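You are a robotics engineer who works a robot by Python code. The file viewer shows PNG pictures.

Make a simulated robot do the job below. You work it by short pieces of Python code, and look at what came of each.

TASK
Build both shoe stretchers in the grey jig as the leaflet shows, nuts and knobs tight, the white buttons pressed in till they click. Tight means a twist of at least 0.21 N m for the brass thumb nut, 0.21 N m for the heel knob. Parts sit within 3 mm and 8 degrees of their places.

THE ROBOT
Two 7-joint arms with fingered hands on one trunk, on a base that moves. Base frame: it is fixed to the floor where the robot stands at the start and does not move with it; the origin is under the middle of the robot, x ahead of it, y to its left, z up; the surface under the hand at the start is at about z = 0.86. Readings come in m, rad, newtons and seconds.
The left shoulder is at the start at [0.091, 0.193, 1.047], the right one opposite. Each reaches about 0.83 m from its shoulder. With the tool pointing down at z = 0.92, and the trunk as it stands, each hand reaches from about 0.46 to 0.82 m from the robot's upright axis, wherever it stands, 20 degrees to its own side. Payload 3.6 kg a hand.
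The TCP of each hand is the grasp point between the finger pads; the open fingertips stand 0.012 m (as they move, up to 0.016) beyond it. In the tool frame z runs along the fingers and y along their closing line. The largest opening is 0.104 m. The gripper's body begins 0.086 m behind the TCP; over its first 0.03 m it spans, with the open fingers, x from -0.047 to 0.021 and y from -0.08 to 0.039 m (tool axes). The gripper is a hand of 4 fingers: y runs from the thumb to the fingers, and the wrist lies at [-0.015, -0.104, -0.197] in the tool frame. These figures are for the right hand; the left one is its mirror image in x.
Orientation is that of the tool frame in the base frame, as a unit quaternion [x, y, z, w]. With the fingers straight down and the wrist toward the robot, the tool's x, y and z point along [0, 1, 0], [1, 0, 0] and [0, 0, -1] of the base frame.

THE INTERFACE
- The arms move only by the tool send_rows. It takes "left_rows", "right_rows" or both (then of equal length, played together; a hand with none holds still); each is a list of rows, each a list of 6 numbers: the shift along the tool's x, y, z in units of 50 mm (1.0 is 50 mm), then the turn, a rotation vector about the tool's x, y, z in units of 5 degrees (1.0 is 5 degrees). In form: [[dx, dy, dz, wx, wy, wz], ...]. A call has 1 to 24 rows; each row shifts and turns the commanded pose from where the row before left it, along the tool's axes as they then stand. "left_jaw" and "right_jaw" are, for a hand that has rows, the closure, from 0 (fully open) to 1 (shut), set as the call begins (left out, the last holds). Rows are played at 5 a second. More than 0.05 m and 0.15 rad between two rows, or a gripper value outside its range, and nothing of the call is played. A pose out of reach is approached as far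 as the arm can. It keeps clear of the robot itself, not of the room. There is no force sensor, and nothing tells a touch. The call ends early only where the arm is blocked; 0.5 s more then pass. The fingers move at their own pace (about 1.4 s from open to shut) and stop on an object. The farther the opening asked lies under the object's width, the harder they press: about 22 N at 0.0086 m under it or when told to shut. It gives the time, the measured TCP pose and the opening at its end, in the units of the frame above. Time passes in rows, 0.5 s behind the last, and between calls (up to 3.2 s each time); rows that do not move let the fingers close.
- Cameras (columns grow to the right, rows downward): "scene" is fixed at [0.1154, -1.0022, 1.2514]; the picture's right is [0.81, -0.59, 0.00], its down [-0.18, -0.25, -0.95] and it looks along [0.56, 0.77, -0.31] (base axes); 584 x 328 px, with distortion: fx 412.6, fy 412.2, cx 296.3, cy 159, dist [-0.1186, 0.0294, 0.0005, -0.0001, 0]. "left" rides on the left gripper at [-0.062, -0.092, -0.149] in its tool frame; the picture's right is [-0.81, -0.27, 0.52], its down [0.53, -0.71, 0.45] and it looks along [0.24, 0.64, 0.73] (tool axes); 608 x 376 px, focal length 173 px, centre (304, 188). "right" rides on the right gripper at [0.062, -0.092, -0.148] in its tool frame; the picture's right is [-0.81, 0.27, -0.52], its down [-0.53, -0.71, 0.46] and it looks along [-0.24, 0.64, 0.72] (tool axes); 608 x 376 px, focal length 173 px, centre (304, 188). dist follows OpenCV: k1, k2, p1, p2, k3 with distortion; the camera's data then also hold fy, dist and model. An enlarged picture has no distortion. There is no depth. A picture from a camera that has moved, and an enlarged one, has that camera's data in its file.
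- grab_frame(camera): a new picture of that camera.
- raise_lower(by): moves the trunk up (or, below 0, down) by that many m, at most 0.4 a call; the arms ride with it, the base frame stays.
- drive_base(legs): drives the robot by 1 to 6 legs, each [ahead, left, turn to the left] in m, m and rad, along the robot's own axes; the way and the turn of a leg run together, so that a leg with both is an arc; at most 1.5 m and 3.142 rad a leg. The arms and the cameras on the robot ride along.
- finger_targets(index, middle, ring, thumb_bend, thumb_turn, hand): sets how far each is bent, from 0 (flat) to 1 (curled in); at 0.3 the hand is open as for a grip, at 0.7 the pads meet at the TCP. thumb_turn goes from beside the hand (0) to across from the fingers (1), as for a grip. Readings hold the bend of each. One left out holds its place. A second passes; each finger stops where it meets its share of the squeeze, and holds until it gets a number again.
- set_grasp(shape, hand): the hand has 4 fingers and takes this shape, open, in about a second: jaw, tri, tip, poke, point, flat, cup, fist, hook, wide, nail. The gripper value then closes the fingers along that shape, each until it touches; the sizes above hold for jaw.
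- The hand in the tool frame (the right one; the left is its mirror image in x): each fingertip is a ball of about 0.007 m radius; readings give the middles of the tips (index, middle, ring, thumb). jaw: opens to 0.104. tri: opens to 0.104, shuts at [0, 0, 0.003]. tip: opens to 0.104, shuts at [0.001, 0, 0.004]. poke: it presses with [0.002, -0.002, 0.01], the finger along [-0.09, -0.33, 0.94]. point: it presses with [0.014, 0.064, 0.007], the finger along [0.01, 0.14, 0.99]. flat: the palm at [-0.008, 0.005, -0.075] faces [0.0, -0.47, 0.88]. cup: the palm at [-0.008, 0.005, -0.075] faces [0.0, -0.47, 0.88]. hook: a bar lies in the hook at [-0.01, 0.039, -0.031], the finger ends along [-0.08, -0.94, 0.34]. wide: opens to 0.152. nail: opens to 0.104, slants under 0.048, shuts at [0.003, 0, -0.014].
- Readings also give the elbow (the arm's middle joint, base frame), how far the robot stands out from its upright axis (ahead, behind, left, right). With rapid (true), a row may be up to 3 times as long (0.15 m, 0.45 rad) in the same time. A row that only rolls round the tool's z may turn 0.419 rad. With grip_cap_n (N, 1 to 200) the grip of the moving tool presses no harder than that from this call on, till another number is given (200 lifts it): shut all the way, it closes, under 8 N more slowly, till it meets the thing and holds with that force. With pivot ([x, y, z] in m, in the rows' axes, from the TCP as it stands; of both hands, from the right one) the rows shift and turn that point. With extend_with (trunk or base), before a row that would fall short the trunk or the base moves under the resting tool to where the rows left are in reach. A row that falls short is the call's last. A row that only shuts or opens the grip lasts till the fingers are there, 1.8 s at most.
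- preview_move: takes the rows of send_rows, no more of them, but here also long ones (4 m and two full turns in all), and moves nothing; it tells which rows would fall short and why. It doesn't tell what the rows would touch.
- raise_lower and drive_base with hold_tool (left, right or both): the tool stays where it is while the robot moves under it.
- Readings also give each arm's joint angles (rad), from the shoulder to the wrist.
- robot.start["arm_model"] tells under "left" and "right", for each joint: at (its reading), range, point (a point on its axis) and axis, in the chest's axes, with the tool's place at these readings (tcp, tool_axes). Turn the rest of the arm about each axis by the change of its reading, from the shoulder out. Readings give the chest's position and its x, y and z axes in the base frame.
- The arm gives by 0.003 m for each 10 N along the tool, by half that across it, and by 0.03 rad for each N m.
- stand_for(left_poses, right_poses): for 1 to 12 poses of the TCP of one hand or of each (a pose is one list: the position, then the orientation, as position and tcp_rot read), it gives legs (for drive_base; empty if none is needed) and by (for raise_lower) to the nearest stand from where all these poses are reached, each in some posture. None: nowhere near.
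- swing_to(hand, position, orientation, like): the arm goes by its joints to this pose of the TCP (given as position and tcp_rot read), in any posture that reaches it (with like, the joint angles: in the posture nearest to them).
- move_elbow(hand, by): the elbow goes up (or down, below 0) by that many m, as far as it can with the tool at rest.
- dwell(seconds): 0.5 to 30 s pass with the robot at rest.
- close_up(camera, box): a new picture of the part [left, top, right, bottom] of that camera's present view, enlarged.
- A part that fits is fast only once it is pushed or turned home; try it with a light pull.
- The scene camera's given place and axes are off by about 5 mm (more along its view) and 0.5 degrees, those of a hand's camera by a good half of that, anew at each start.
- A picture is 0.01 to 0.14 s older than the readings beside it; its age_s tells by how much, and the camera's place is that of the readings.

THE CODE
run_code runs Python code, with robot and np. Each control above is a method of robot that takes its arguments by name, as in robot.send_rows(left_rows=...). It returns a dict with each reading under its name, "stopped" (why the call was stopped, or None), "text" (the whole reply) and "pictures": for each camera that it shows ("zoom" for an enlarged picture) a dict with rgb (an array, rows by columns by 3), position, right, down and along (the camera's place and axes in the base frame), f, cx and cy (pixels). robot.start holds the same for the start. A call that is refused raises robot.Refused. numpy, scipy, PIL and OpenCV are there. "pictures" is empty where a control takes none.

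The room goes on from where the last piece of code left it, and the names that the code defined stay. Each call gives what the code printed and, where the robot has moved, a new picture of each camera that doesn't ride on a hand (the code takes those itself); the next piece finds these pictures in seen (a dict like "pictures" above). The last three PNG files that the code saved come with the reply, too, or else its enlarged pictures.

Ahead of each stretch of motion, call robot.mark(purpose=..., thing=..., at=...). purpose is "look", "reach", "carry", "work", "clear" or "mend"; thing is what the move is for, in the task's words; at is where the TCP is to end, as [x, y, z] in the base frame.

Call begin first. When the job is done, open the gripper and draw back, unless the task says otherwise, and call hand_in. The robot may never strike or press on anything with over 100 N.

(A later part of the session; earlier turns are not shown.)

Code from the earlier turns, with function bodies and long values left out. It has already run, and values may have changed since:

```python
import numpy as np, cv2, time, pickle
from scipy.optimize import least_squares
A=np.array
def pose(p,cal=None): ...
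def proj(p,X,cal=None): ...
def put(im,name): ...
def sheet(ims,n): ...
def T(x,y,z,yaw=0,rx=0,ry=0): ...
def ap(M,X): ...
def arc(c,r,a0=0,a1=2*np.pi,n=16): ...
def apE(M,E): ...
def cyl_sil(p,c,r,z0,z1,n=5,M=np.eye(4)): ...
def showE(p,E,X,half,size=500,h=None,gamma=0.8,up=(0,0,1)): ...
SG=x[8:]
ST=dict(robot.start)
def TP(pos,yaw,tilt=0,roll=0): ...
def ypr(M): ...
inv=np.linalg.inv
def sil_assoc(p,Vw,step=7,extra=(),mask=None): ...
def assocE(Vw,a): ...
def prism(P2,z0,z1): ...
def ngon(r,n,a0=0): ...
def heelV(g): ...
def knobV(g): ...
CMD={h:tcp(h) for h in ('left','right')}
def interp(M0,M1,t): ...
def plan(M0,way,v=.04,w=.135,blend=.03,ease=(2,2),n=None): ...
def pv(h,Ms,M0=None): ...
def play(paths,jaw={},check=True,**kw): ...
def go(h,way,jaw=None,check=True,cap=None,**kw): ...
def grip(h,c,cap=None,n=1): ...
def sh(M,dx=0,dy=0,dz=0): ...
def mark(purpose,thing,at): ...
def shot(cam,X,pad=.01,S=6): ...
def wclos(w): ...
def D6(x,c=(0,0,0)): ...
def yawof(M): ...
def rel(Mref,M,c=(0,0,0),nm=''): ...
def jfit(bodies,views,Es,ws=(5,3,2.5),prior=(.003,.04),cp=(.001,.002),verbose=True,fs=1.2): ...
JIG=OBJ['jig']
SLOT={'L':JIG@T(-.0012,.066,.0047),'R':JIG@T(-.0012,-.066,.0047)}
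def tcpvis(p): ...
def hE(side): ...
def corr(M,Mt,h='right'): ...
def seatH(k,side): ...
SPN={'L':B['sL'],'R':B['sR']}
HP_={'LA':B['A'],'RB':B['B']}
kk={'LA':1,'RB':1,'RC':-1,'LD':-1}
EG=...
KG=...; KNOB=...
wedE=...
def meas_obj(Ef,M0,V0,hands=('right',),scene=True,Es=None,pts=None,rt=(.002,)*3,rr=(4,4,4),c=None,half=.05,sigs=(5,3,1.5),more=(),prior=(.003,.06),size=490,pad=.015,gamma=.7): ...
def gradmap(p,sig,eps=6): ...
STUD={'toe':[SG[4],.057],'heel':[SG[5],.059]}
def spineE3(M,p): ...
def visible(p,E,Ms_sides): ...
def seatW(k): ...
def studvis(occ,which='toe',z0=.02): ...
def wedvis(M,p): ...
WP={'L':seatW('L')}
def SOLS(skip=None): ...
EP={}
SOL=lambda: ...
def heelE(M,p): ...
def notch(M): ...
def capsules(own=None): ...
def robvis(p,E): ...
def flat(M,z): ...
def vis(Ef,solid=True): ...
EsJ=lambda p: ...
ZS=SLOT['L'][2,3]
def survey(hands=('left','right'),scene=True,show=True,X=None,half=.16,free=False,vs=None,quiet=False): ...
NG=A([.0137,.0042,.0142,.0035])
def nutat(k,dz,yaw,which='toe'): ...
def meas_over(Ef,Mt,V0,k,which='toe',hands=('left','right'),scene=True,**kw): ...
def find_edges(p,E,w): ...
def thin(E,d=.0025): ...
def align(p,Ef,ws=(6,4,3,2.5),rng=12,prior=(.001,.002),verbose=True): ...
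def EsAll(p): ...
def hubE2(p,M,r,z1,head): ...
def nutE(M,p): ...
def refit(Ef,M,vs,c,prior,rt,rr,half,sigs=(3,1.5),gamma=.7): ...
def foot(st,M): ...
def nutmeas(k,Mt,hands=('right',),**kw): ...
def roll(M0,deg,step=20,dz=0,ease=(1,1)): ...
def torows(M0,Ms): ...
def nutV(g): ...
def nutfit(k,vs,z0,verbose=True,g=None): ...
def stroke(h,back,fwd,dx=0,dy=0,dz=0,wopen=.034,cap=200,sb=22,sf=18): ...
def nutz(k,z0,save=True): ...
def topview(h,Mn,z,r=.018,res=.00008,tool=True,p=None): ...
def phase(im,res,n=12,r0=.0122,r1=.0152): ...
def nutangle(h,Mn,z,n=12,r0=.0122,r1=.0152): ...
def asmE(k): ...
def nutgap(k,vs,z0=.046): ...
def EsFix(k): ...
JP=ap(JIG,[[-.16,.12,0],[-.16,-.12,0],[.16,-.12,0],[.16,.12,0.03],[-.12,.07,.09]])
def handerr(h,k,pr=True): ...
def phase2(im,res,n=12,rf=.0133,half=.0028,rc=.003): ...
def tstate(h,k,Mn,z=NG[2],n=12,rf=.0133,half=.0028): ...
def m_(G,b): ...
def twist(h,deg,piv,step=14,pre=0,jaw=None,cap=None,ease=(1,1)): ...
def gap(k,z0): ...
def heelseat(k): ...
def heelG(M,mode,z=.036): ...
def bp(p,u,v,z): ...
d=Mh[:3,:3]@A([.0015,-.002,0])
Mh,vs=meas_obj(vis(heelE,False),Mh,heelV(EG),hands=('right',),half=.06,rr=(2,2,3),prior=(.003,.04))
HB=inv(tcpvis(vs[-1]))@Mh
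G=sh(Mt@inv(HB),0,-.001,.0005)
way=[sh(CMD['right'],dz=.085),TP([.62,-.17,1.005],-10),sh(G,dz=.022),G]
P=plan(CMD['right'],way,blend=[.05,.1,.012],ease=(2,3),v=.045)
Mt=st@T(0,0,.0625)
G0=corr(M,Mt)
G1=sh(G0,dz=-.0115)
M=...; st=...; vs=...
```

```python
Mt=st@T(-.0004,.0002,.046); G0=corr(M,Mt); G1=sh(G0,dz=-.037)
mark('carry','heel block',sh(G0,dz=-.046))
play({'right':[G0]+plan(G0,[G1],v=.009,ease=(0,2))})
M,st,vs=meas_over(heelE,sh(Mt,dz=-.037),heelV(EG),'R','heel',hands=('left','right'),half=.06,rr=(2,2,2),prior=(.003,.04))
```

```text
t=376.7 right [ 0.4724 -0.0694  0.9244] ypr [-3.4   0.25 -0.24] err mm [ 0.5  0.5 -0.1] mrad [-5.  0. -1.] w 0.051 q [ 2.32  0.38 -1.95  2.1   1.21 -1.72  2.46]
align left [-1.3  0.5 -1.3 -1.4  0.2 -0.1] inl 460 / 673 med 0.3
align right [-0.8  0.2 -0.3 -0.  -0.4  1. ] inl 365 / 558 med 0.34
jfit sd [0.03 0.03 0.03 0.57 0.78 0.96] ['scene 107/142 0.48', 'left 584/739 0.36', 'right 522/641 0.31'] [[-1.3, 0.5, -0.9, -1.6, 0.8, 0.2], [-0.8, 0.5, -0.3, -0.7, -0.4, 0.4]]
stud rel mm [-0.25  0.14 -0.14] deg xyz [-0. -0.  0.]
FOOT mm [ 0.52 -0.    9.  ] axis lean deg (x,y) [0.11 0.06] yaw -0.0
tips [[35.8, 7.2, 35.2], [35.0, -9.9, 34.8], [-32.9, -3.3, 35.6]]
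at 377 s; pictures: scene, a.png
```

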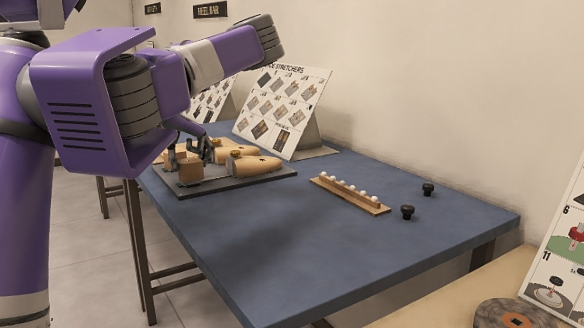

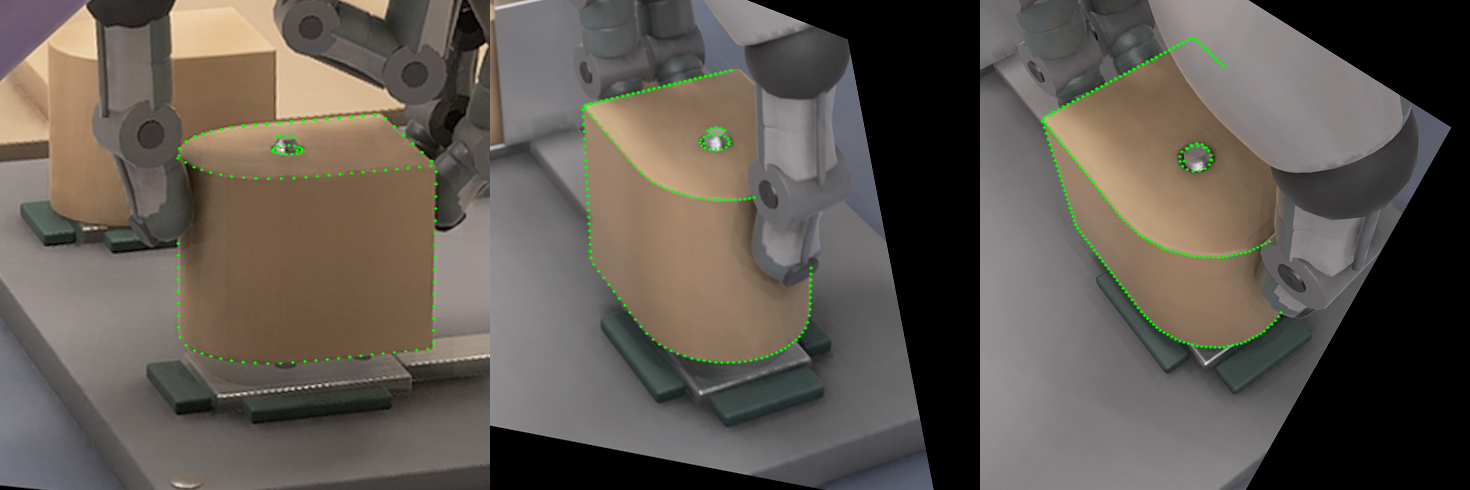

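```python
G1=sh(CMD['right'],-.0004,0,-.0098)
mark('carry','heel block',G1)
go('right',G1,v=.005,ease=(0,1))
mark('clear','heel block',G1)
grip('right',wclos(.076))
EP['R']=heelseat('R')
print(knobV(KG).round(4)[:30],knobV(KG).shape); print(ngon(1,8).round(2)); print(yawof(KNOB[0]),yawof(KNOB[1]))
p=shot('scene',np.r_[ap(KNOB[0],knobV(KG)),ap(KNOB[1],knobV(KG))],.02)
def knobE(M,p):
    Vw=ap(M,knobV(KG)); return np.concatenate([assocE(Vw,sil_assoc(p,Vw,5)),hubE2(p,M,KG[5],.014,knobV(KG))])
put(sheet([showE(p,knobE(K,p),ap(K,[0,0,.015]),.025,600,gamma=.5) for K in KNOB],2),'a.png')
```

```text
t=377.6 right [ 0.4709 -0.0698  0.9164] ypr [-3.24  0.25 -0.07] err mm [-0.6  0.1  1.7] mrad [-3.  0.  2.] w 0.051 q [ 2.3   0.38 -1.96  2.09  1.19 -1.72  2.47]
t=379.2 right [ 0.4723 -0.0699  0.9164] ypr [-3.4   0.16  0.  ] err mm [ 0.8 -0.   1.7] mrad [-1.  2. -1.] w 0.0753 q [ 2.3   0.38 -1.96  2.09  1.19 -1.72  2.47]
[[ 0.0148  0.      0.016 ]
 [ 0.0105  0.0105  0.016 ]
 [ 0.      0.0148  0.016 ]
 [-0.0105  0.0105  0.016 ]
 [-0.0148  0.      0.016 ]
 [-0.0105 -0.0105  0.016 ]
 [-0.     -0.0148  0.016 ]
 [ 0.0105 -0.0105  0.016 ]
 [ 0.0148  0.      0.0267]
 [ 0.0105  0.0105  0.0267]
 [ 0.      0.0148  0.0267]
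 [-0.0105  0.0105  0.0267]
 [-0.0148  0.      0.0267]
 [-0.0105 -0.0105  0.0267]
 [-0.     -0.0148  0.0267]
 [ 0.0105 -0.0105  0.0267]
 [ 0.0111  0.      0.0288]
 [ 0.0103  0.0043  0.0288]
 [ 0.0079  0.0079  0.0288]
 [ 0.0043  0.0103  0.0288]
 [ 0.      0.0111  0.0288]
 [-0.0043  0.0103  0.0288]
 [-0.0079  0.0079  0.0288]
 [-0.0103  0.0043  0.0288]
 [-0.0111  0.      0.0288]
 [-0.0103 -0.0043  0.0288]
 [-0.0079 -0.0079  0.0288]
 [-0.0043 -0.0103  0.0288]
 [-0.     -0.0111  0.0288]
 [ 0.0043 -0.0103  0.0288]] (32, 3)
[[ 1.    0.  ]
 [ 0.71  0.71]
 [ 0.    1.  ]
 [-0.71  0.71]
 [-1.    0.  ]
 [-0.71 -0.71]
 [-0.   -1.  ]
 [ 0.71 -0.71]]
-142.83188390102404 -121.35521809963976
at 379 s; pictures: scene, a.png
```

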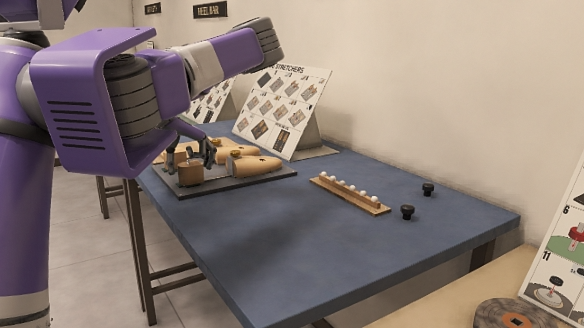

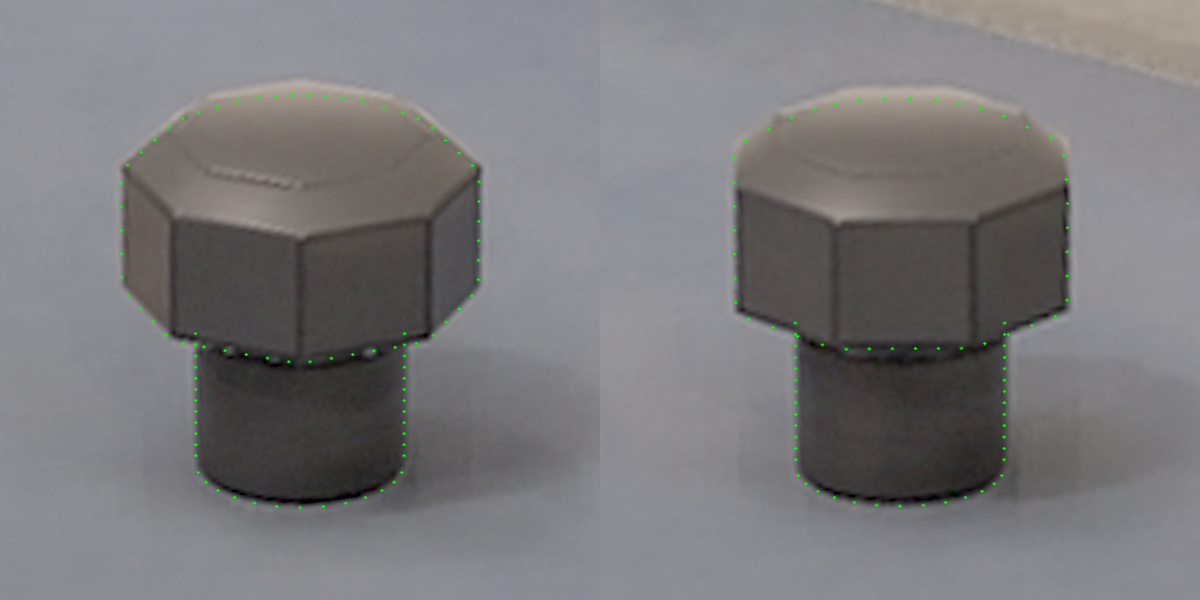

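```python
G=TP(ap(KNOB[0],[0,0,.0252]),14.7); G=sh(G,0,-.0015); Gp=sh(G,dz=.021)
way=[sh(CMD['right'],dz=.06),TP([.62,-.22,.985],5),sh(G,dz=.06),Gp]
P=plan(CMD['right'],way,blend=[.025,.1,.025],v=.045); print(len(P),pv('right',P))
mark('reach','heel knob',G)
play({'right':plan(CMD['right'],way,blend=[.025,.1,.025],v=.045)[:3]}) if 0 else None
play({'right':P[:4]}) if 0 else None
print([round(float(m[2,3]),3) for m in P[:6]])
```

```text
16 every row is in reach
[0.929, 0.959, 0.977, 0.979, 0.981, 0.981]
at 379 s; pictures: scene
```

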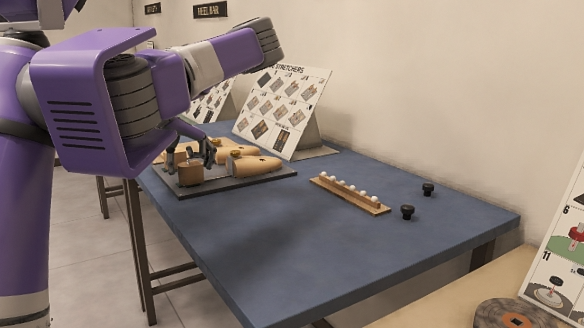

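```python
play({'right':P})
V0=knobV(KG); cK=A([0,0,.02])
Mk,vs=meas_obj(vis(knobE,False),KNOB[0],V0,hands=('right',),c=cK,half=.035,rt=(.003,.003,.001),rr=(.1,.1,5),prior=(A([.003,.003,.0005]),A([.001,.001,.1])),gamma=.5,size=600)
print(Mk[:3,3],yawof(Mk),KNOB[0][:3,3],yawof(KNOB[0])); print((ap(inv(T(*Mk[:3,3],np.radians(14.7)))@tcpvis(vs[-1]),ST['right_fingertips'])*1000).round(1))
vk=vs
```

```text
t=382.9 right [ 0.7795 -0.498   0.9048] ypr [14.54 -0.    0.  ] err mm [ 0.7  0.7 -1.1] mrad [ 0.  0. -3.] w 0.0755 q [ 2.45  1.8  -2.03  1.64  1.24 -0.87  0.41]
jfit sd [0.43 0.03 0.2  0.94 0.97 5.61] ['scene 74/78 0.28', 'right 102/120 0.27'] [[-0.4, -0.0, -0.3, -0.1, 0.1, -0.0]]
[ 0.7796 -0.4966  0.8595] -142.54813695228646 [ 0.7788 -0.4972  0.8597] -142.83188390102404
[[ 46.6   6.9  41.9]
 [ 45.6 -11.   41.4]
 [ -6.1 -26.6 101.4]
 [-45.5  -2.3  42.8]]
at 383 s; pictures: scene, a.png
```

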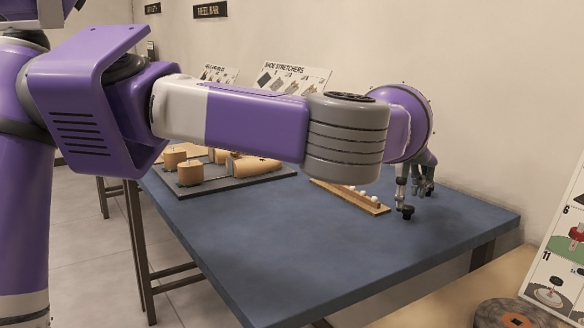

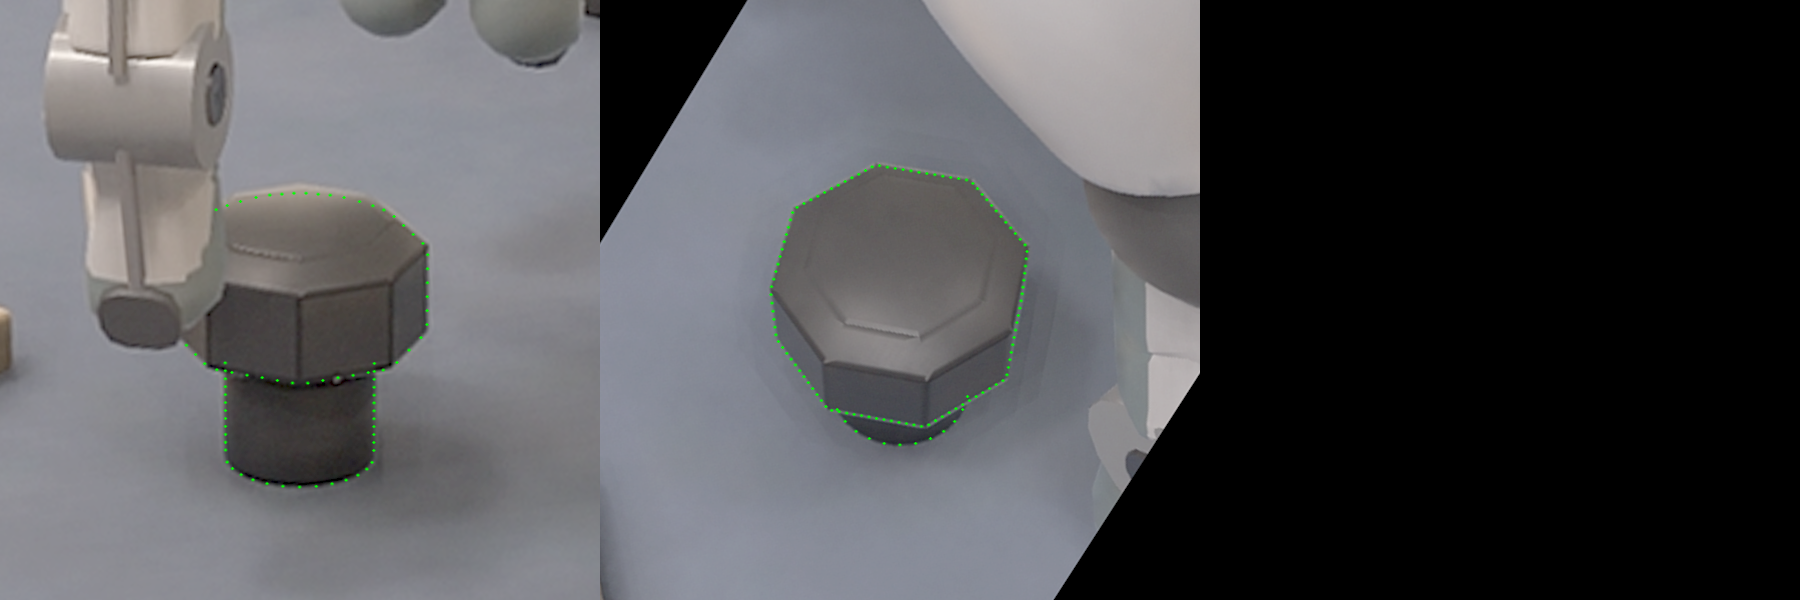

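```python
def knobV(g): r,z0,z1,rt,z2,rh=g; return np.concatenate([prism(ngon(r,8),z0,z1),np.c_[ngon(rt,8),np.full(8,z2)]])
def knobE(M,p,g=None):
    g=KG if g is None else g; Vl=knobV(g); Vw=ap(M,Vl); P=ap(inv(M),pose(p)[0]); ex=[]
    a=np.radians(22.5+45*np.arange(8)); fv=(P[0]*np.cos(a)+P[1]*np.sin(a)-g[0]*.924)>.12*np.hypot(P[0],P[1])
    for i in range(8):
        if fv[i]: ex.append((8+i,8+(i+1)%8))
    return np.concatenate([assocE(Vw,sil_assoc(p,Vw,5,ex)),hubE2(p,M,g[5],.014,Vl)])
g0=A([.0148,.0157,.0262,.0105,.0298,.0087]); x=np.r_[g0,Mk[:2,3],np.radians(yawof(Mk))]
for w in (5,3,2.5):
    Mx=lambda x:T(x[6],x[7],.8601,x[8])
    AS=[]; D=[]
    for p in vk:
        Vw=ap(Mx(x),knobV(x[:6])); P=ap(inv(Mx(x)),pose(p)[0]); a=np.radians(22.5+45*np.arange(8)); fv=(P[0]*np.cos(a)+P[1]*np.sin(a)-.0137)>.12*np.hypot(P[0],P[1])
        As=sil_assoc(p,Vw,4,[(8+i,8+(i+1)%8) for i in range(8) if fv[i]]); E=assocE(Vw,As); q,n,ok=find_edges(p,E,w)
        Er=robvis(p,E); ok&=A([np.abs(Er[:,:3]-e[:3]).sum(1).min()<1e-9 for e in E]); AS.append(As); D.append((q,n,ok))
    f=lambda x:np.concatenate([(((proj(p,assocE(ap(Mx(x),knobV(x[:6])),As)[:,:3])-q)*n).sum(1))[ok]/.5 for p,As,(q,n,ok) in zip(vk,AS,D)]+[(x[:6]-g0)/.001])
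    x=least_squares(f,x,loss='cauchy',x_scale=.001).x
print(x.round(4)); KG=x[:6].copy(); Mk=Mx(x)
put(sheet([showE(p,vis(knobE,False)(Mk,p),ap(Mk,cK),.03,500,gamma=.5) for p in vk],2),'b.png')
Hf=T(*Mk[:3,3],np.radians(14.7)); tp=ap(inv(Hf)@tcpvis(vk[-1]),ST['right_fingertips']); print((tp*1000).round(1))
c=ap(inv(Hf),tcpvis(vk[-1])[:3,3]); d=Hf[:3,:3]@A([-c[0]+.0005,-c[1],0]); dz=(KG[1]+KG[2])/2+.0035-c[2]; print(d,dz)
G=sh(CMD['right'],d[0],d[1],dz)
mark('reach','heel knob',G)
go('right',[sh(G,dz=.01),G],v=.008,blend=.004,ease=(0,1),jaw=wclos(.042))
grip('right',1.0,cap=10)
Mk,vs=meas_obj(vis(knobE,False),Mk,knobV(KG),hands=('right',),c=cK,half=.035,rr=(2,2,5),prior=(.003,A([.03,.03,.1])),gamma=.5)
print(Mk[:3,3],yawof(Mk),np.degrees(Mk[:2,2])); print((ap(inv(T(*Mk[:3,3],np.radians(14.7)))@tcpvis(vs[-1]),ST['right_fingertips'])*1000).round(1))
HK=inv(tcpvis(vs[-1]))@Mk; print(HK.round(4))
```

```text
[ 0.0146  0.015   0.0266  0.0102  0.0288  0.0087  0.7796 -0.4966 -2.49  ]
[[ 46.5   6.9  41.3]
 [ 45.6 -11.   40.7]
 [ -6.1 -26.6 100.8]
 [-45.5  -2.3  42.2]]
[-0.0011  0.0017  0.    ] -0.02041397186854345
t=384.1 right [ 0.7778 -0.4968  0.8859] ypr [14.54  0.07 -0.09] err mm [0.1 0.1 0.4] mrad [-1. -2. -3.] w 0.0428 q [ 2.42  1.78 -2.08  1.64  1.22 -0.8   0.45]
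t=385.8 right [ 0.7777 -0.4969  0.8859] ypr [14.54  0.07 -0.09] err mm [-0.   0.   0.4] mrad [-1. -2. -3.] w 0.0237 q [ 2.42  1.78 -2.08  1.64  1.22 -0.8   0.45]
jfit sd [0.51 0.05 0.22 2.36 3.51 7.34] ['scene 53/64 0.36', 'right 101/109 0.43'] [[0.0, -0.5, -0.3, -0.8, -0.2, -0.2]]
[ 0.7771 -0.4976  0.861 ] -141.95996827924498 [1.63   0.1337]
[[ 19.    8.5  19.1]
 [ 19.9  -7.8  19.2]
 [ -5.2 -24.8  84.3]
 [-19.8  -0.1  20.4]]
[[-0.3979 -0.9174 -0.009   0.0003]
 [-0.9172  0.3975  0.0279 -0.0017]
 [-0.022   0.0193 -0.9996  0.023 ]
 [ 0.      0.      0.      1.    ]]
at 386 s; pictures: scene, b.png, a.png
```

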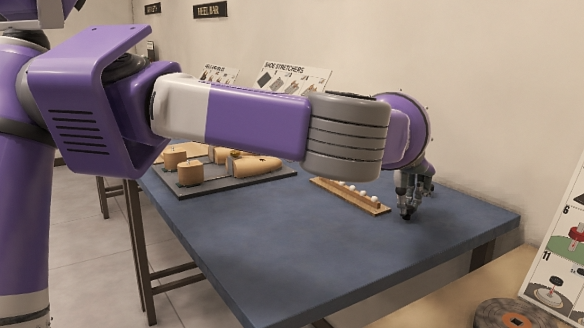

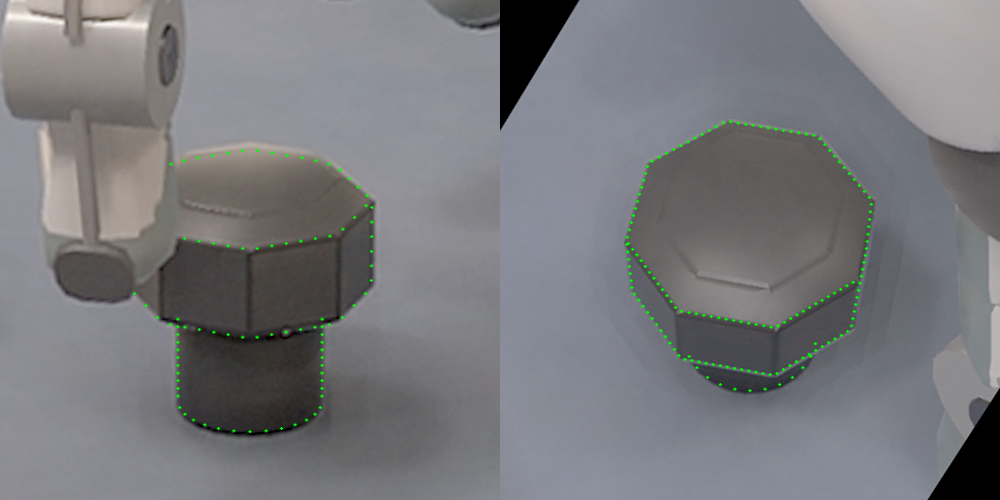

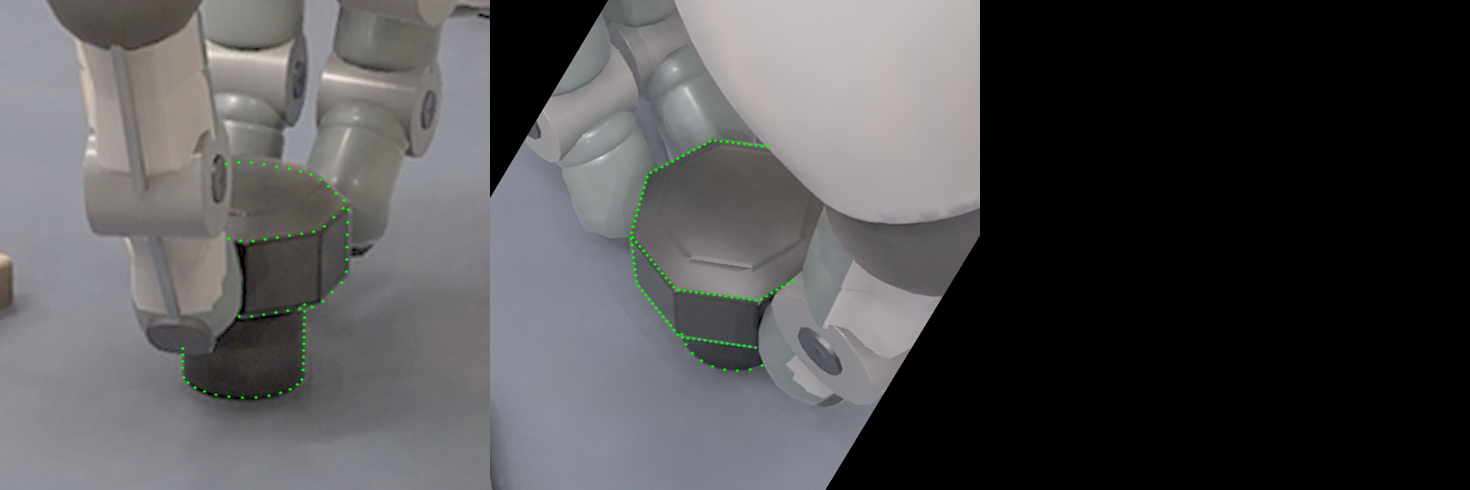

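```python
_SOLS0=SOLS
def SOLS():
    return _SOLS0()+[(nutat(k,.0458,0),nutV(NG)) for k in 'LR']+[(M_,knobV(KG)) for M_ in KP.values()]
KP={}
SPN['L']=SLOT['L']@T(.0004,-.0005,0,np.radians(-.4))
for q,dx in (('LA',0),('LD',.0012)): HP_[q]=seatH('L',kk[q])@T(dx,0,0)
WP['L']=seatW('L')@T(.0002,.0007,0); EP['L']=heelseat('L')@T(.0005,.0005,0)
vs=survey(hands=('left',),free=False,show=False)
y0=160
G=TP([0,0,0],y0); G[:3,3]=nutat('L',.0640,0,'heel')[:3,3]-G[:3,:3]@HK[:3,3]; Mt=G@HK; G=sh(G,0,-.0007,0)
way=[sh(CMD['right'],dz=.07),TP([.64,-.2,.995],75),sh(G,dz=.028),G]
P=plan(CMD['right'],way,blend=[.04,.1,.014],ease=(2,3),v=.045,w=.14); print(len(P),pv('right',P[:24]),ypr(G))
for a in (-15,190,200,210,220): print(a,pv('right',P[2::3]+[G]+roll(sh(G,dz=-.014),a,25))[:150])
```

```text
align left [-1.4  0.2 -2.8 -2.2 -1.8  0.4] inl 718 / 882 med 0.44
jfit sd [0.1  0.37 0.03 0.5  0.29 3.25] ['scene 355/433 0.31', 'left 943/1109 0.29'] [[-0.8, 1.1, -1.5, -2.8, 0.6, -0.5]]
spineL [1.4, -0.5, -0.0] [-0.0, -0.0, -0.5]
spineR [1.0, -2.1, 0.0] [-0.0, -0.0, -1.0]
LA [-1.3, 0.4, -0.0] [0.0, 0.0, -0.4]
RB [-1.4, 2.5, -0.0] [0.0, -0.0, 0.7]
RC [-0.1, 2.9, -0.0] [-0.0, -0.0, 0.6]
LD [0.1, 0.3, -0.0] [-0.0, 0.0, 0.2]
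wedgeL [-2.7, 1.6, 0.0] [0.0, 0.1, 0.5]
wedgeR [-0.4, 1.8, 0.1] [0.0, 0.0, 0.7]
heelL [0.0, 0.7, 0.4] [0.1, -0.2, -0.4]
heelR [-0.9, 0.5, 0.5] [-0.1, -0.1, -0.2]
23 every row is in reach [160.  -0.   0.]
-15 every row is in reach
190 every row is in reach
200 every row is in reach
210 every row is in reach
220 every row is in reach
at 386 s; pictures: scene, 2958_zoom.png, 2959_zoom.png, 2960_zoom.png
```

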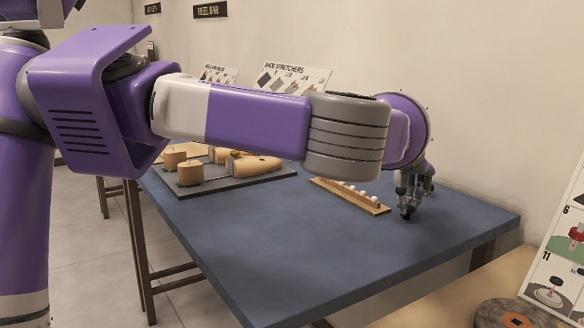

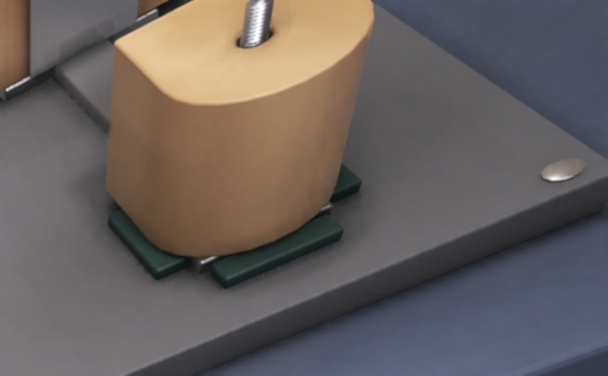

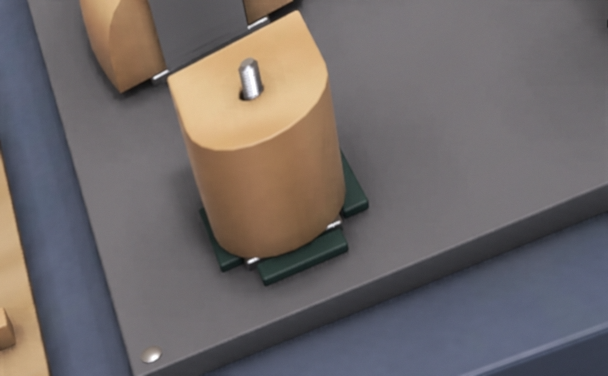

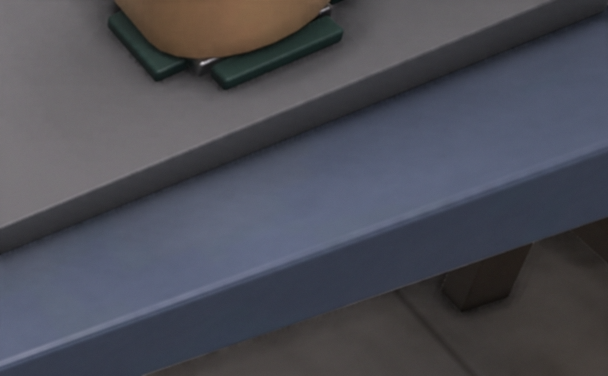

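```python
def setasm(k,M):
    SPN[k]=M.copy()
    off={'LA':(0,.0001,-.4),'LD':(.00115,0,.2),'RB':(-.0001,0,0),'RC':(.00075,.0003,.1)}
    for q,s in kk.items():
        if q[0]==k: o=off[q]; c=A([.081,.014*s,0]); HP_[q]=seatH(k,s)@D6([o[0],o[1],.0003,0,0,np.radians(o[2])],c)
    WP[k]=seatW(k)@({'L':T(.00025,.0007,.0002,np.radians(-.8)),'R':T(.0004,0,.0003)}[k])
    EP[k]=M@T(SG[5],0,0)@({'L':T(.0005,.0006,.0005,np.radians(-.6)),'R':T(-.0002,.0001,.0005)}[k])
    if k in KP: KP[k]=M@T(SG[5],0,0)@KL[k]
KL={}
setasm('L',flat(SLOT['L'],ZS)@T(.0004,-.0005,0,np.radians(-.4))); setasm('R',flat(SLOT['R'],ZS)@T(0,-.0004,0,np.radians(-.3)))
def asmE(k):
    parts=[(spineE3,SPN[k])]+[(hE(s),HP_[q]) for q,s in kk.items() if q[0]==k]+[(wedE,WP[k]),(heelE,EP[k])]
    S0=SPN[k].copy(); loc=[(f,inv(S0)@Mp) for f,Mp in parts]; S_=SOLS()
    def Ef(M,p):
        D=M@inv(S0); E=np.concatenate([f(M@L,p) for f,L in loc])
        S=[(D@a,b) if abs((inv(S0)@a)[1,3])<.05 else (a,b) for a,b in S_]
        return robvis(p,visible(p,thin(E),S))
    return Ef
def survey2(hands=('left',),scene=True,free=False,vs=None,show=True,half=.16,X=None):
    if vs is None:
        vs=[shot('scene',JP)] if scene else []
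        for h in hands: p=shot(h,JP); align(p,EsAll,prior=(.002,.003)); vs.append(p)
    pr=(A([.002,.002,.002]),A([.03,.01,.02])) if free else (A([.0015,.0015,.00003]),A([.0005,.0003,.01]))
    Ms=jfit([(asmE(k),flat(SPN[k],ZS),A([0,0,.02]),pr) for k in 'LR'],vs,EsJ,ws=(6,4,3,2.5))
    for k,M_ in zip('LR',Ms): rel(flat(SLOT[k],ZS),M_,(0,0,0),'stretcher '+k); setasm(k,M_ if free else flat(M_,ZS))
    put(sheet([showE(p,EsAll(p),JIG[:3,3]+[0,0,.03] if X is None else X,half,740,h=480) for p in vs],2),'c.png') if show else None
    return vs
vs=survey2(vs=vs,show=False)
G=TP([0,0,0],y0); G[:3,3]=nutat('L',.0640,0,'heel')[:3,3]-G[:3,:3]@HK[:3,3]; Mt=G@HK; G=sh(G,0,-.0007,0)
way=[sh(CMD['right'],dz=.07),TP([.64,-.2,.995],75),sh(G,dz=.028),G]
P=plan(CMD['right'],way,blend=[.04,.1,.014],ease=(2,3),v=.045,w=.14)
mark('carry','heel knob',G)
play({'right':P})
def studvis2(occ,which='heel',z0=.047):
    def f(M,p):
        x,h=STUD[which]; P=ap(inv(M),pose(p)[0]); a=np.arctan2(P[1],P[0]-x)
        E=np.concatenate([cyl_sil(p,(x,0),.003,z0+.001,h-.003,8,M),apE(M,arc([x,0,h],.0023,a+2.0,a+4.28,5))])
        return robvis(p,visible(p,E,occ))
    return f
def knobmeas(k,Mt,hands=('left','right'),scene=True,rr=(2,2,6),pr=.02,half=.04):
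    V0=knobV(KG); hub=prism(ngon(KG[5],16),0,KG[1]); sv=studvis2([(Mt,V0),(Mt,hub)]); more=[]
    more=[(sv,SPN[k],A([STUD['heel'][0],0,.055]),(A([.0007,.0007,.0001]),A([.0005,.0005,.001])))] if (inv(SPN[k])@Mt)[2,3]>.057 else []
    pts=np.concatenate([ap(SPN[k],[[-.15,0,0],[.05,.04,0],[.05,-.04,0]]),ap(JIG,[[-.15,.12,0],[-.15,-.12,0]])])
    Ms,vs=meas_obj(vis(knobE),Mt,V0,hands,scene,EsAll,pts,more=more,c=cK,half=half,rr=rr,prior=(.003,A([pr,pr,.1])),gamma=.55)
    if not more: Ms=[Ms,SPN[k]]
    st=Ms[1]@T(STUD['heel'][0],0,0); rel(SPN[k],Ms[1],(STUD['heel'][0],0,.055),'stud'); d=inv(st)@Ms[0]; F=tcpvis(vs[-1])
    print('FOOT mm',(d[:3,3]*1000).round(2),'lean',np.degrees(d[:2,2]).round(2),'yaw',yawof(Ms[0]).round(1),'head',(ap(d,cK)*1000).round(2))
    print('tips z',(ap(inv(Ms[0])@F,ST['right_fingertips'])*1000).round(1)[[0,1,3],2],'head in tool',(ap(inv(F)@Ms[0],cK)*1000).round(1),'tcp-cmd',((F[:3,3]-CMD['right'][:3,3])*1000).round(1))
    return Ms[0],st,vs
M,st,vs=knobmeas('L',Mt)
```

```text
jfit sd [0.04 0.04 0.02 0.43 0.2  0.37] ['scene 287/373 0.36', 'left 667/849 0.50'] [[-1.7, 0.9, -1.0, -2.3, 0.3, -0.4]]
stretcher L rel mm [ 0.45 -0.28 -0.01] deg xyz [ 0.02  0.03 -0.44]
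stretcher R rel mm [ 0.07 -0.74  0.03] deg xyz [-0.01  0.06 -0.31]
t=390.9 right [0.4745 0.0656 0.9629] ypr [160.21   0.19  -0.13] err mm [ 0.6  0.8 -0.8] mrad [3. 2. 4.] w 0.0235 q [ 2.13  0.22 -1.68  1.    2.31 -1.38 -1.41]
align left [-1.8  0.5 -1.  -0.6 -0.1 -0.2] inl 280 / 341 med 0.47
align right [ 1.  -0.9 -0.3 -1.8  1.1 -1.6] inl 439 / 512 med 0.34
jfit sd [0.04 0.04 0.05 2.6  3.77 7.67] ['scene 40/75 0.97', 'left 264/355 0.54', 'right 497/626 0.43'] [[-1.7, 0.6, -0.8, -0.5, 0.2, -0.4], [1.1, -1.0, -0.5, -1.5, 1.5, -1.5]]
stud rel mm [ 0.52 -1.29  0.01] deg xyz [ 0. -0.  0.]
FOOT mm [-2.21  1.17 61.97] lean [-0.25  1.3 ] yaw 1.2 head [-2.3   1.63 81.96]
tips z [20.7 21.3 21.2] head in tool [-0.3 -0.3  4.6] tcp-cmd [-0.7  0.1 -0.5]
at 391 s; pictures: scene, a.png
```

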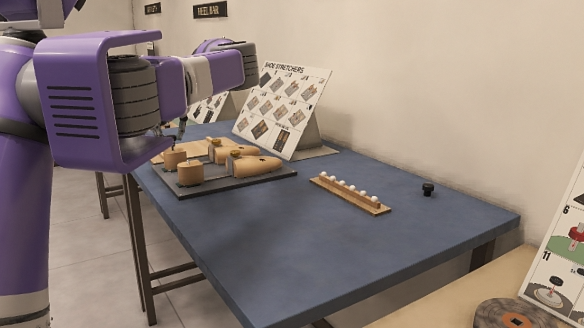

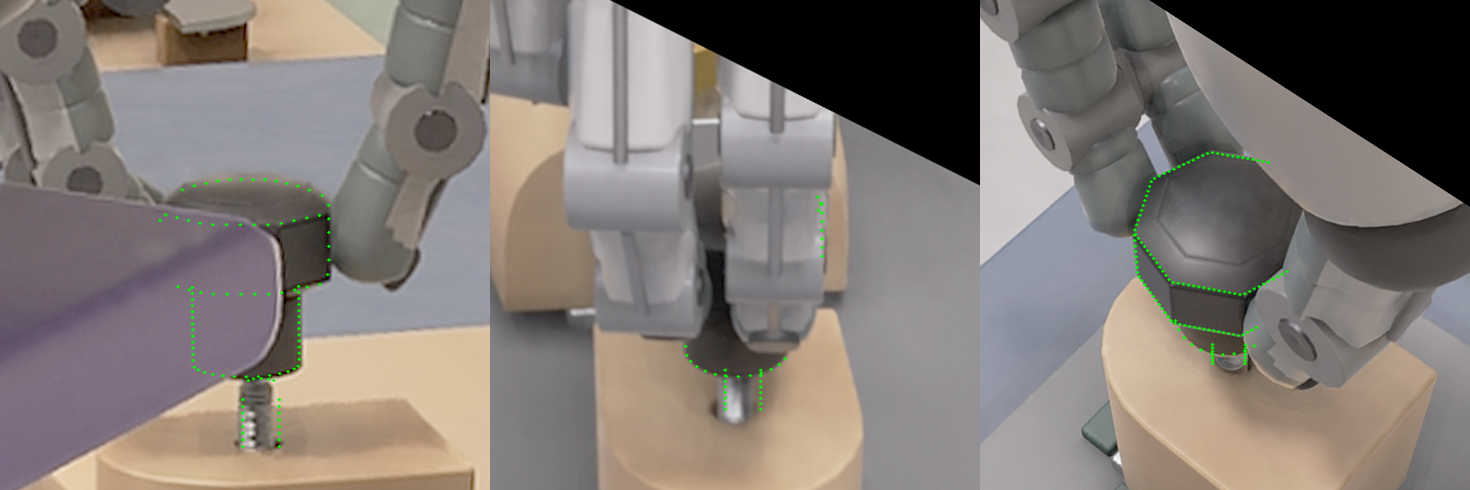

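```python
st=flat(SPN['L'],ZS)@T(STUD['heel'][0],0,0); d=inv(st)@M; print(d[:3,3])
off=st[:3,:3]@A([-d[0,3],-d[1,3],0])
G0=sh(CMD['right'],off[0],off[1],0); G1=sh(G0,dz=-.0075)
mark('carry','heel knob',G1)
Mb=M.copy(); Cb=CMD['right'].copy()
play({'right':[G0,sh(G0,dz=-.002),sh(G0,dz=-.005),G1]})
M,st,vs=knobmeas('L',CMD['right']@inv(Cb)@Mb)
```

```text
[-0.0017 -0.0001  0.062 ]
t=392.1 right [0.4747 0.0653 0.9561] ypr [160.21   0.12  -0.23] err mm [-0.9  0.5 -0.1] mrad [4. 1. 4.] w 0.0234 q [ 2.11  0.22 -1.68  0.99  2.3  -1.38 -1.42]
align left [-1.6  0.3 -0.8 -0.2  0.4 -0.1] inl 241 / 305 med 0.43
align right [ 1.6 -1.7 -0.3 -1.6 -1.4 -1.2] inl 426 / 497 med 0.31
jfit sd [0.04 0.04 0.05 2.48 3.4  7.56] ['scene 38/62 0.79', 'left 222/283 0.52', 'right 492/606 0.37'] [[-1.4, 0.2, -0.6, 0.2, 0.9, -0.1], [1.7, -1.6, -0.4, -1.7, -1.1, -1.1]]
stud rel mm [-0. -0.  0.] deg xyz [0. 0. 0.]
FOOT mm [ 0.32  0.04 54.59] lean [-0.27  1.5 ] yaw 1.8 head [ 0.23  0.56 74.58]
tips z [20.6 21.3 21.1] head in tool [-0.3 -0.4  4.5] tcp-cmd [-0.4  0.2 -0.4]
at 392 s; pictures: scene, a.png
```

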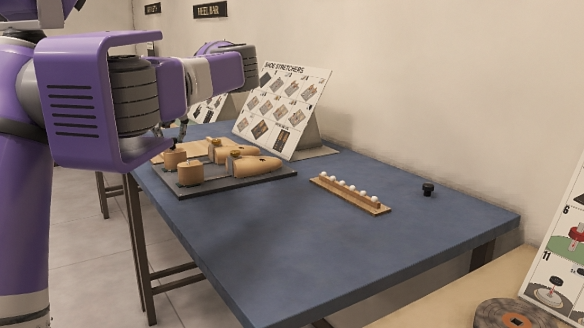

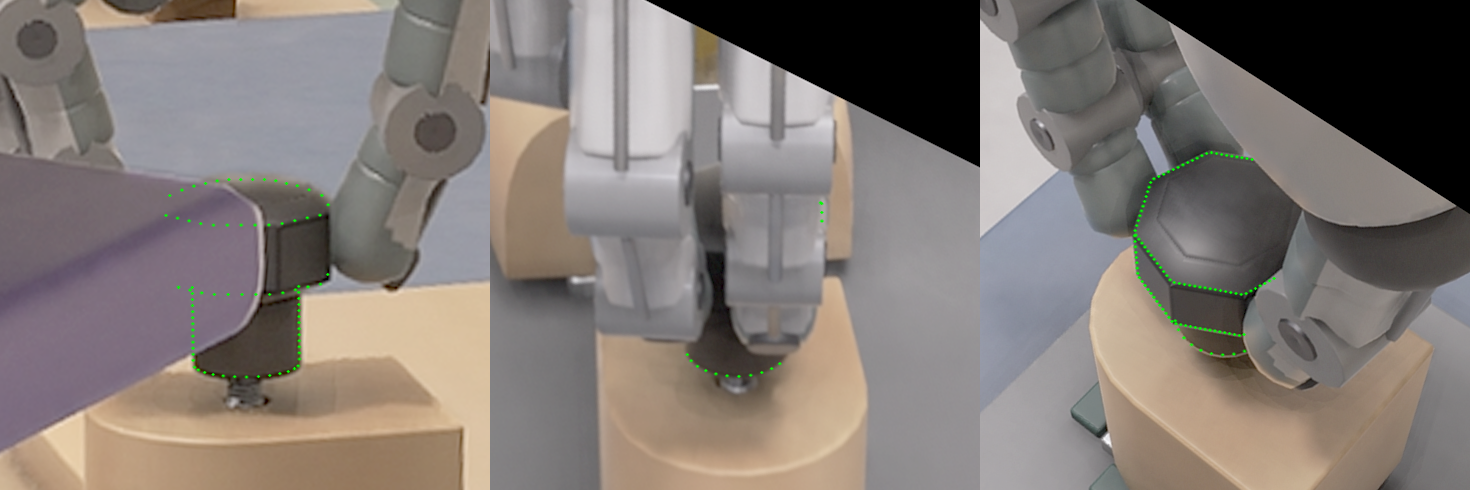

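```python
G1=sh(CMD['right'],-.0002,-.0002,-.0046)
mark('carry','heel knob',G1)
Mb=M.copy(); Cb=CMD['right'].copy()
play({'right':[interp(Cb,G1,.6),G1]})
M,st,vs=knobmeas('L',sh(CMD['right']@inv(Cb)@Mb,dz=.0007))
```

```text
t=392.6 right [0.4749 0.0654 0.9527] ypr [160.21   0.19  -0.13] err mm [-0.5  0.8  1.1] mrad [3. 2. 4.] w 0.0234 q [ 2.11  0.22 -1.68  0.99  2.29 -1.38 -1.42]
align left [-1.5  0.3 -0.8 -0.   0.5 -0.3] inl 235 / 297 med 0.45
align right [ 1.  -0.9  0.8 -1.5 -0.2 -1.4] inl 425 / 496 med 0.32
jfit sd [0.04 0.04 0.04 2.5  3.18 7.15] ['scene 47/66 0.57', 'left 222/291 0.52', 'right 486/596 0.38'] [[-1.4, 0.4, -0.6, -0.1, 0.9, -0.3], [1.1, -1.0, 0.7, -1.0, -0.2, -1.4]]
stud rel mm [-0. -0.  0.] deg xyz [0. 0. 0.]
FOOT mm [-0.2  -0.23 52.47] lean [-0.23  1.14] yaw 1.3 head [-0.28  0.17 72.46]
tips z [20.4 21.  21. ] head in tool [-0.1 -0.3  4.3] tcp-cmd [-0.6  0.2  1.9]
at 393 s; pictures: scene, a.png
```

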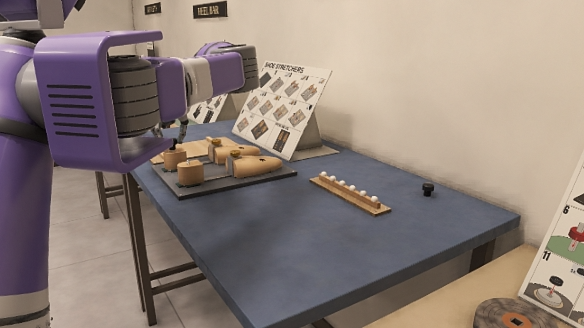

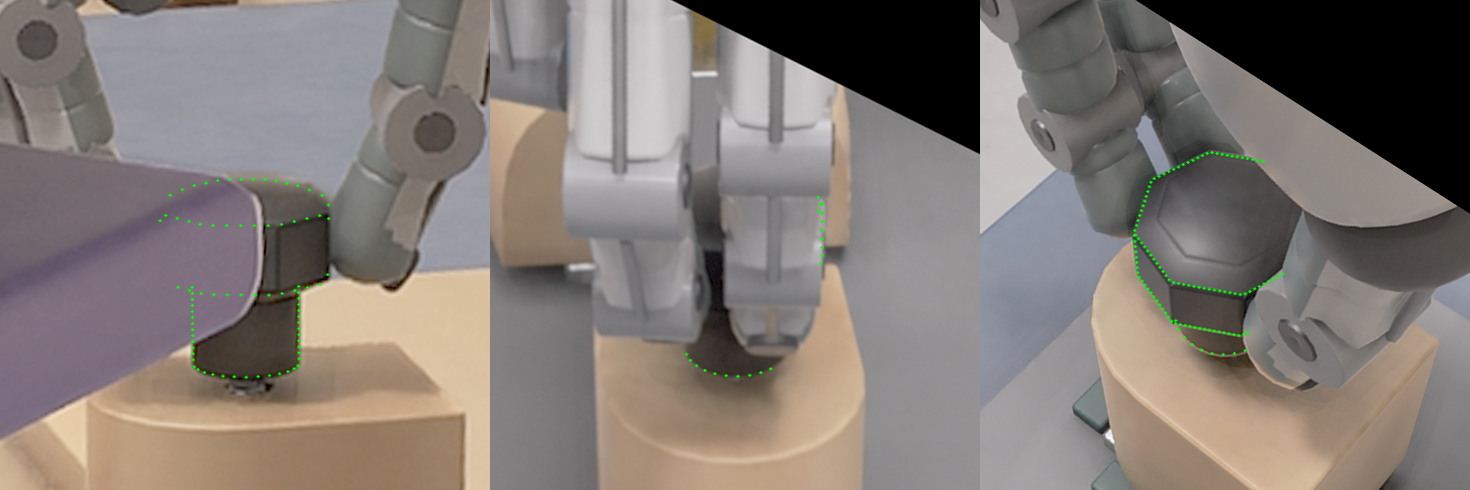

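```python
mark('work','heel knob',CMD['right'])
play({'right':roll(CMD['right'],205,step=15)})
M,st,vs=knobmeas('L',nutat('L',.0518,yawof(M)-205,'heel'))
print(ST["right joints allow a turn about the tool's z of"])
```

```text
t=396.1 right [0.4752 0.0649 0.9525] ypr [-44.82   0.15   0.06] err mm [-0.2  0.3  0.9] mrad [-1. -3.  3.] w 0.0228 q [ 2.17 -0.15 -1.78  1.01  1.43 -1.99  2.57]
align left [-1.   0.7  0.2  1.9  1.6 -2.6] inl 219 / 301 med 0.53
align right [ 0.2  0.4  1.3  4.5 -0.  -1.3] inl 403 / 497 med 0.35
jfit sd [0.06 0.03 0.06 2.09 3.04 7.29] ['scene 9/36 1.86', 'left 261/335 0.64', 'right 458/551 0.43'] [[-0.7, 0.7, 0.4, 1.6, 2.3, -2.4], [-0.1, 0.3, 1.2, 4.8, -1.1, -1.0]]
stud rel mm [-0. -0.  0.] deg xyz [0. 0. 0.]
FOOT mm [-0.04 -0.11 51.97] lean [ 0.75 -0.32] yaw 158.5 head [ 0.22 -0.22 71.97]
tips z [20.7 19.4 20.7] head in tool [-0.4  0.2  4.3] tcp-cmd [0.3 0.2 1.3]
[0.349, -4.014]
at 396 s; pictures: scene, a.png
```

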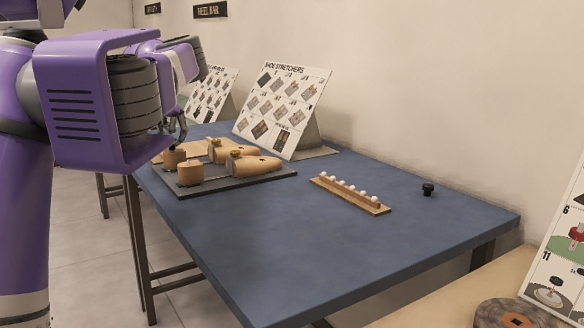

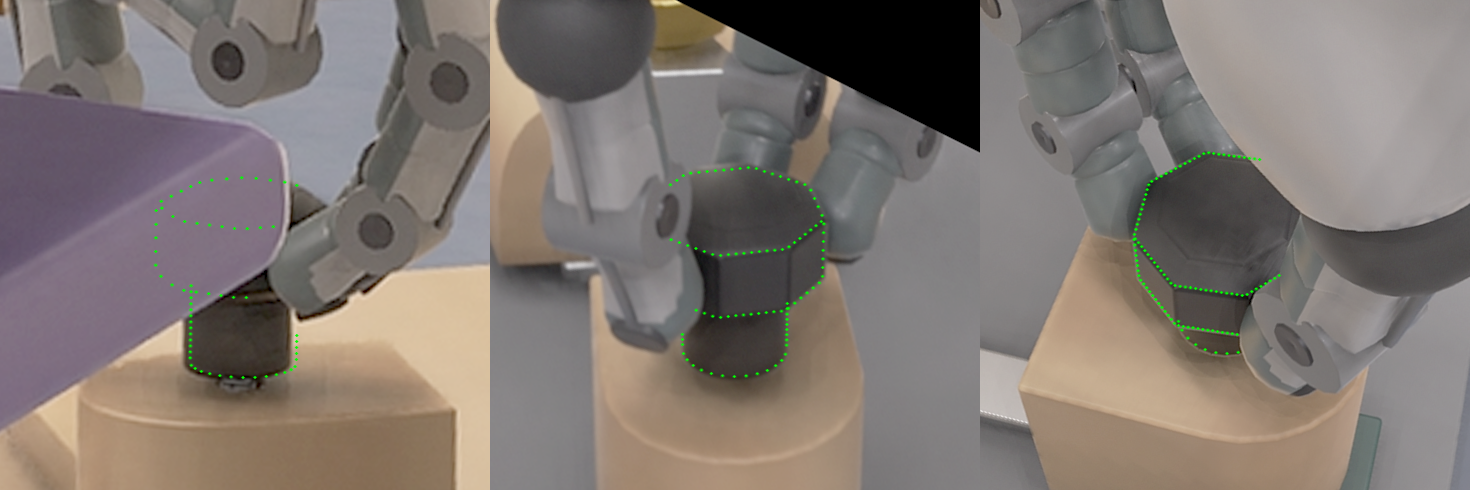

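```python
mark('work','heel knob',CMD['right'])
print(pv('right',roll(CMD['right'],-225,22)))
def kstroke(dz=0,dx=0,dy=0,back=225,fwd=225):
    stroke('right',back,0,dx=dx,dy=dy,dz=dz,wopen=.038)
    G=CMD['right']; play({'right':[G,G]+roll(G,fwd,step=19)},{'right':1.0},grip_cap_n=10)
    t=A(ST['right_fingertips'])[[0,1,3]]; print('   ',(t*1000).round(1).tolist())
    return abs(t[2,0])<.004 and ST['right_width']>.018
for i,dz in enumerate((.0003,0,-.0005)):
    if not kstroke(dz=dz,dx=-.0004 if i==0 else 0): print('odd'); break
M,st,vs=knobmeas('L',nutat('L',.0501,yawof(M),'heel'),scene=False)
```

```text
every row is in reach
t=400.4 right [0.4731 0.0638 0.9527] ypr [179.92   0.24   0.08] err mm [-1.9 -0.8  0.8] mrad [-1.  4. -1.] w 0.0366 q [ 2.03  0.03 -1.51  0.64  2.13 -1.73 -1.77]
t=404.4 right [0.4752 0.0635 0.9521] ypr [-45.23  -0.17   0.19] err mm [ 0.2 -1.1  0.2] mrad [ 4. -0. -4.] w 0.0205 q [ 2.16 -0.14 -1.75  1.02  1.41 -2.01  2.57]
    [[8.6, 15.7, 5.6], [-8.6, 16.3, 4.1], [0.2, -21.6, 2.8]]
t=408.8 right [0.4742 0.0646 0.9514] ypr [-179.84    0.16   -0.32] err mm [-0.8 -0.  -0.5] mrad [6. 3. 3.] w 0.0371 q [ 2.02  0.03 -1.5   0.65  2.12 -1.72 -1.77]
t=412.9 right [0.4759 0.0646 0.9508] ypr [-45.23   0.04   0.11] err mm [ 0.9 -0.  -1.1] mrad [ 1. -2. -4.] w 0.0214 q [ 2.13 -0.15 -1.74  1.01  1.39 -2.01  2.57]
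    [[8.4, 16.8, 3.2], [-9.3, 16.8, 3.7], [0.8, -20.2, 2.5]]
t=417.1 right [0.4749 0.0649 0.9521] ypr [-179.84    0.24   -0.08] err mm [-0.1  0.3  0.7] mrad [1. 4. 3.] w 0.0373 q [ 2.02  0.03 -1.48  0.65  2.1  -1.74 -1.77]
t=421.6 right [0.4755 0.0655 0.953 ] ypr [-44.97   0.03   0.36] err mm [0.5 0.9 1.6] mrad [ 4. -5.  0.] w 0.0208 q [ 2.14 -0.14 -1.74  1.01  1.39 -2.01  2.57]
    [[9.9, 16.8, 3.9], [-9.4, 17.5, 3.4], [-0.3, -20.9, 3.1]]
align left [-1.2  0.1 -0.2  2.5  0.3 -1.6] inl 214 / 304 med 0.57
align right [ 0.4  0.7  1.3  2.4 -0.6 -4.3] inl 377 / 491 med 0.36
jfit sd [0.07 0.04 0.07 2.22 2.97 6.81] ['left 253/334 0.64', 'right 407/549 0.48'] [[-1.0, 0.0, 0.1, 2.8, 1.1, -1.6], [0.3, 0.6, 1.1, 2.4, -1.6, -4.1]]
stud rel mm [-0. -0.  0.] deg xyz [0. 0. 0.]
FOOT mm [ 0.17  0.02 50.03] lean [ 0.58 -0.16] yaw 167.4 head [ 0.38 -0.04 70.03]
tips z [21.2 21.4 21.7] head in tool [-0.   0.8  4.9] tcp-cmd [0.2 0.5 0.2]
at 422 s; pictures: scene, a.png
```

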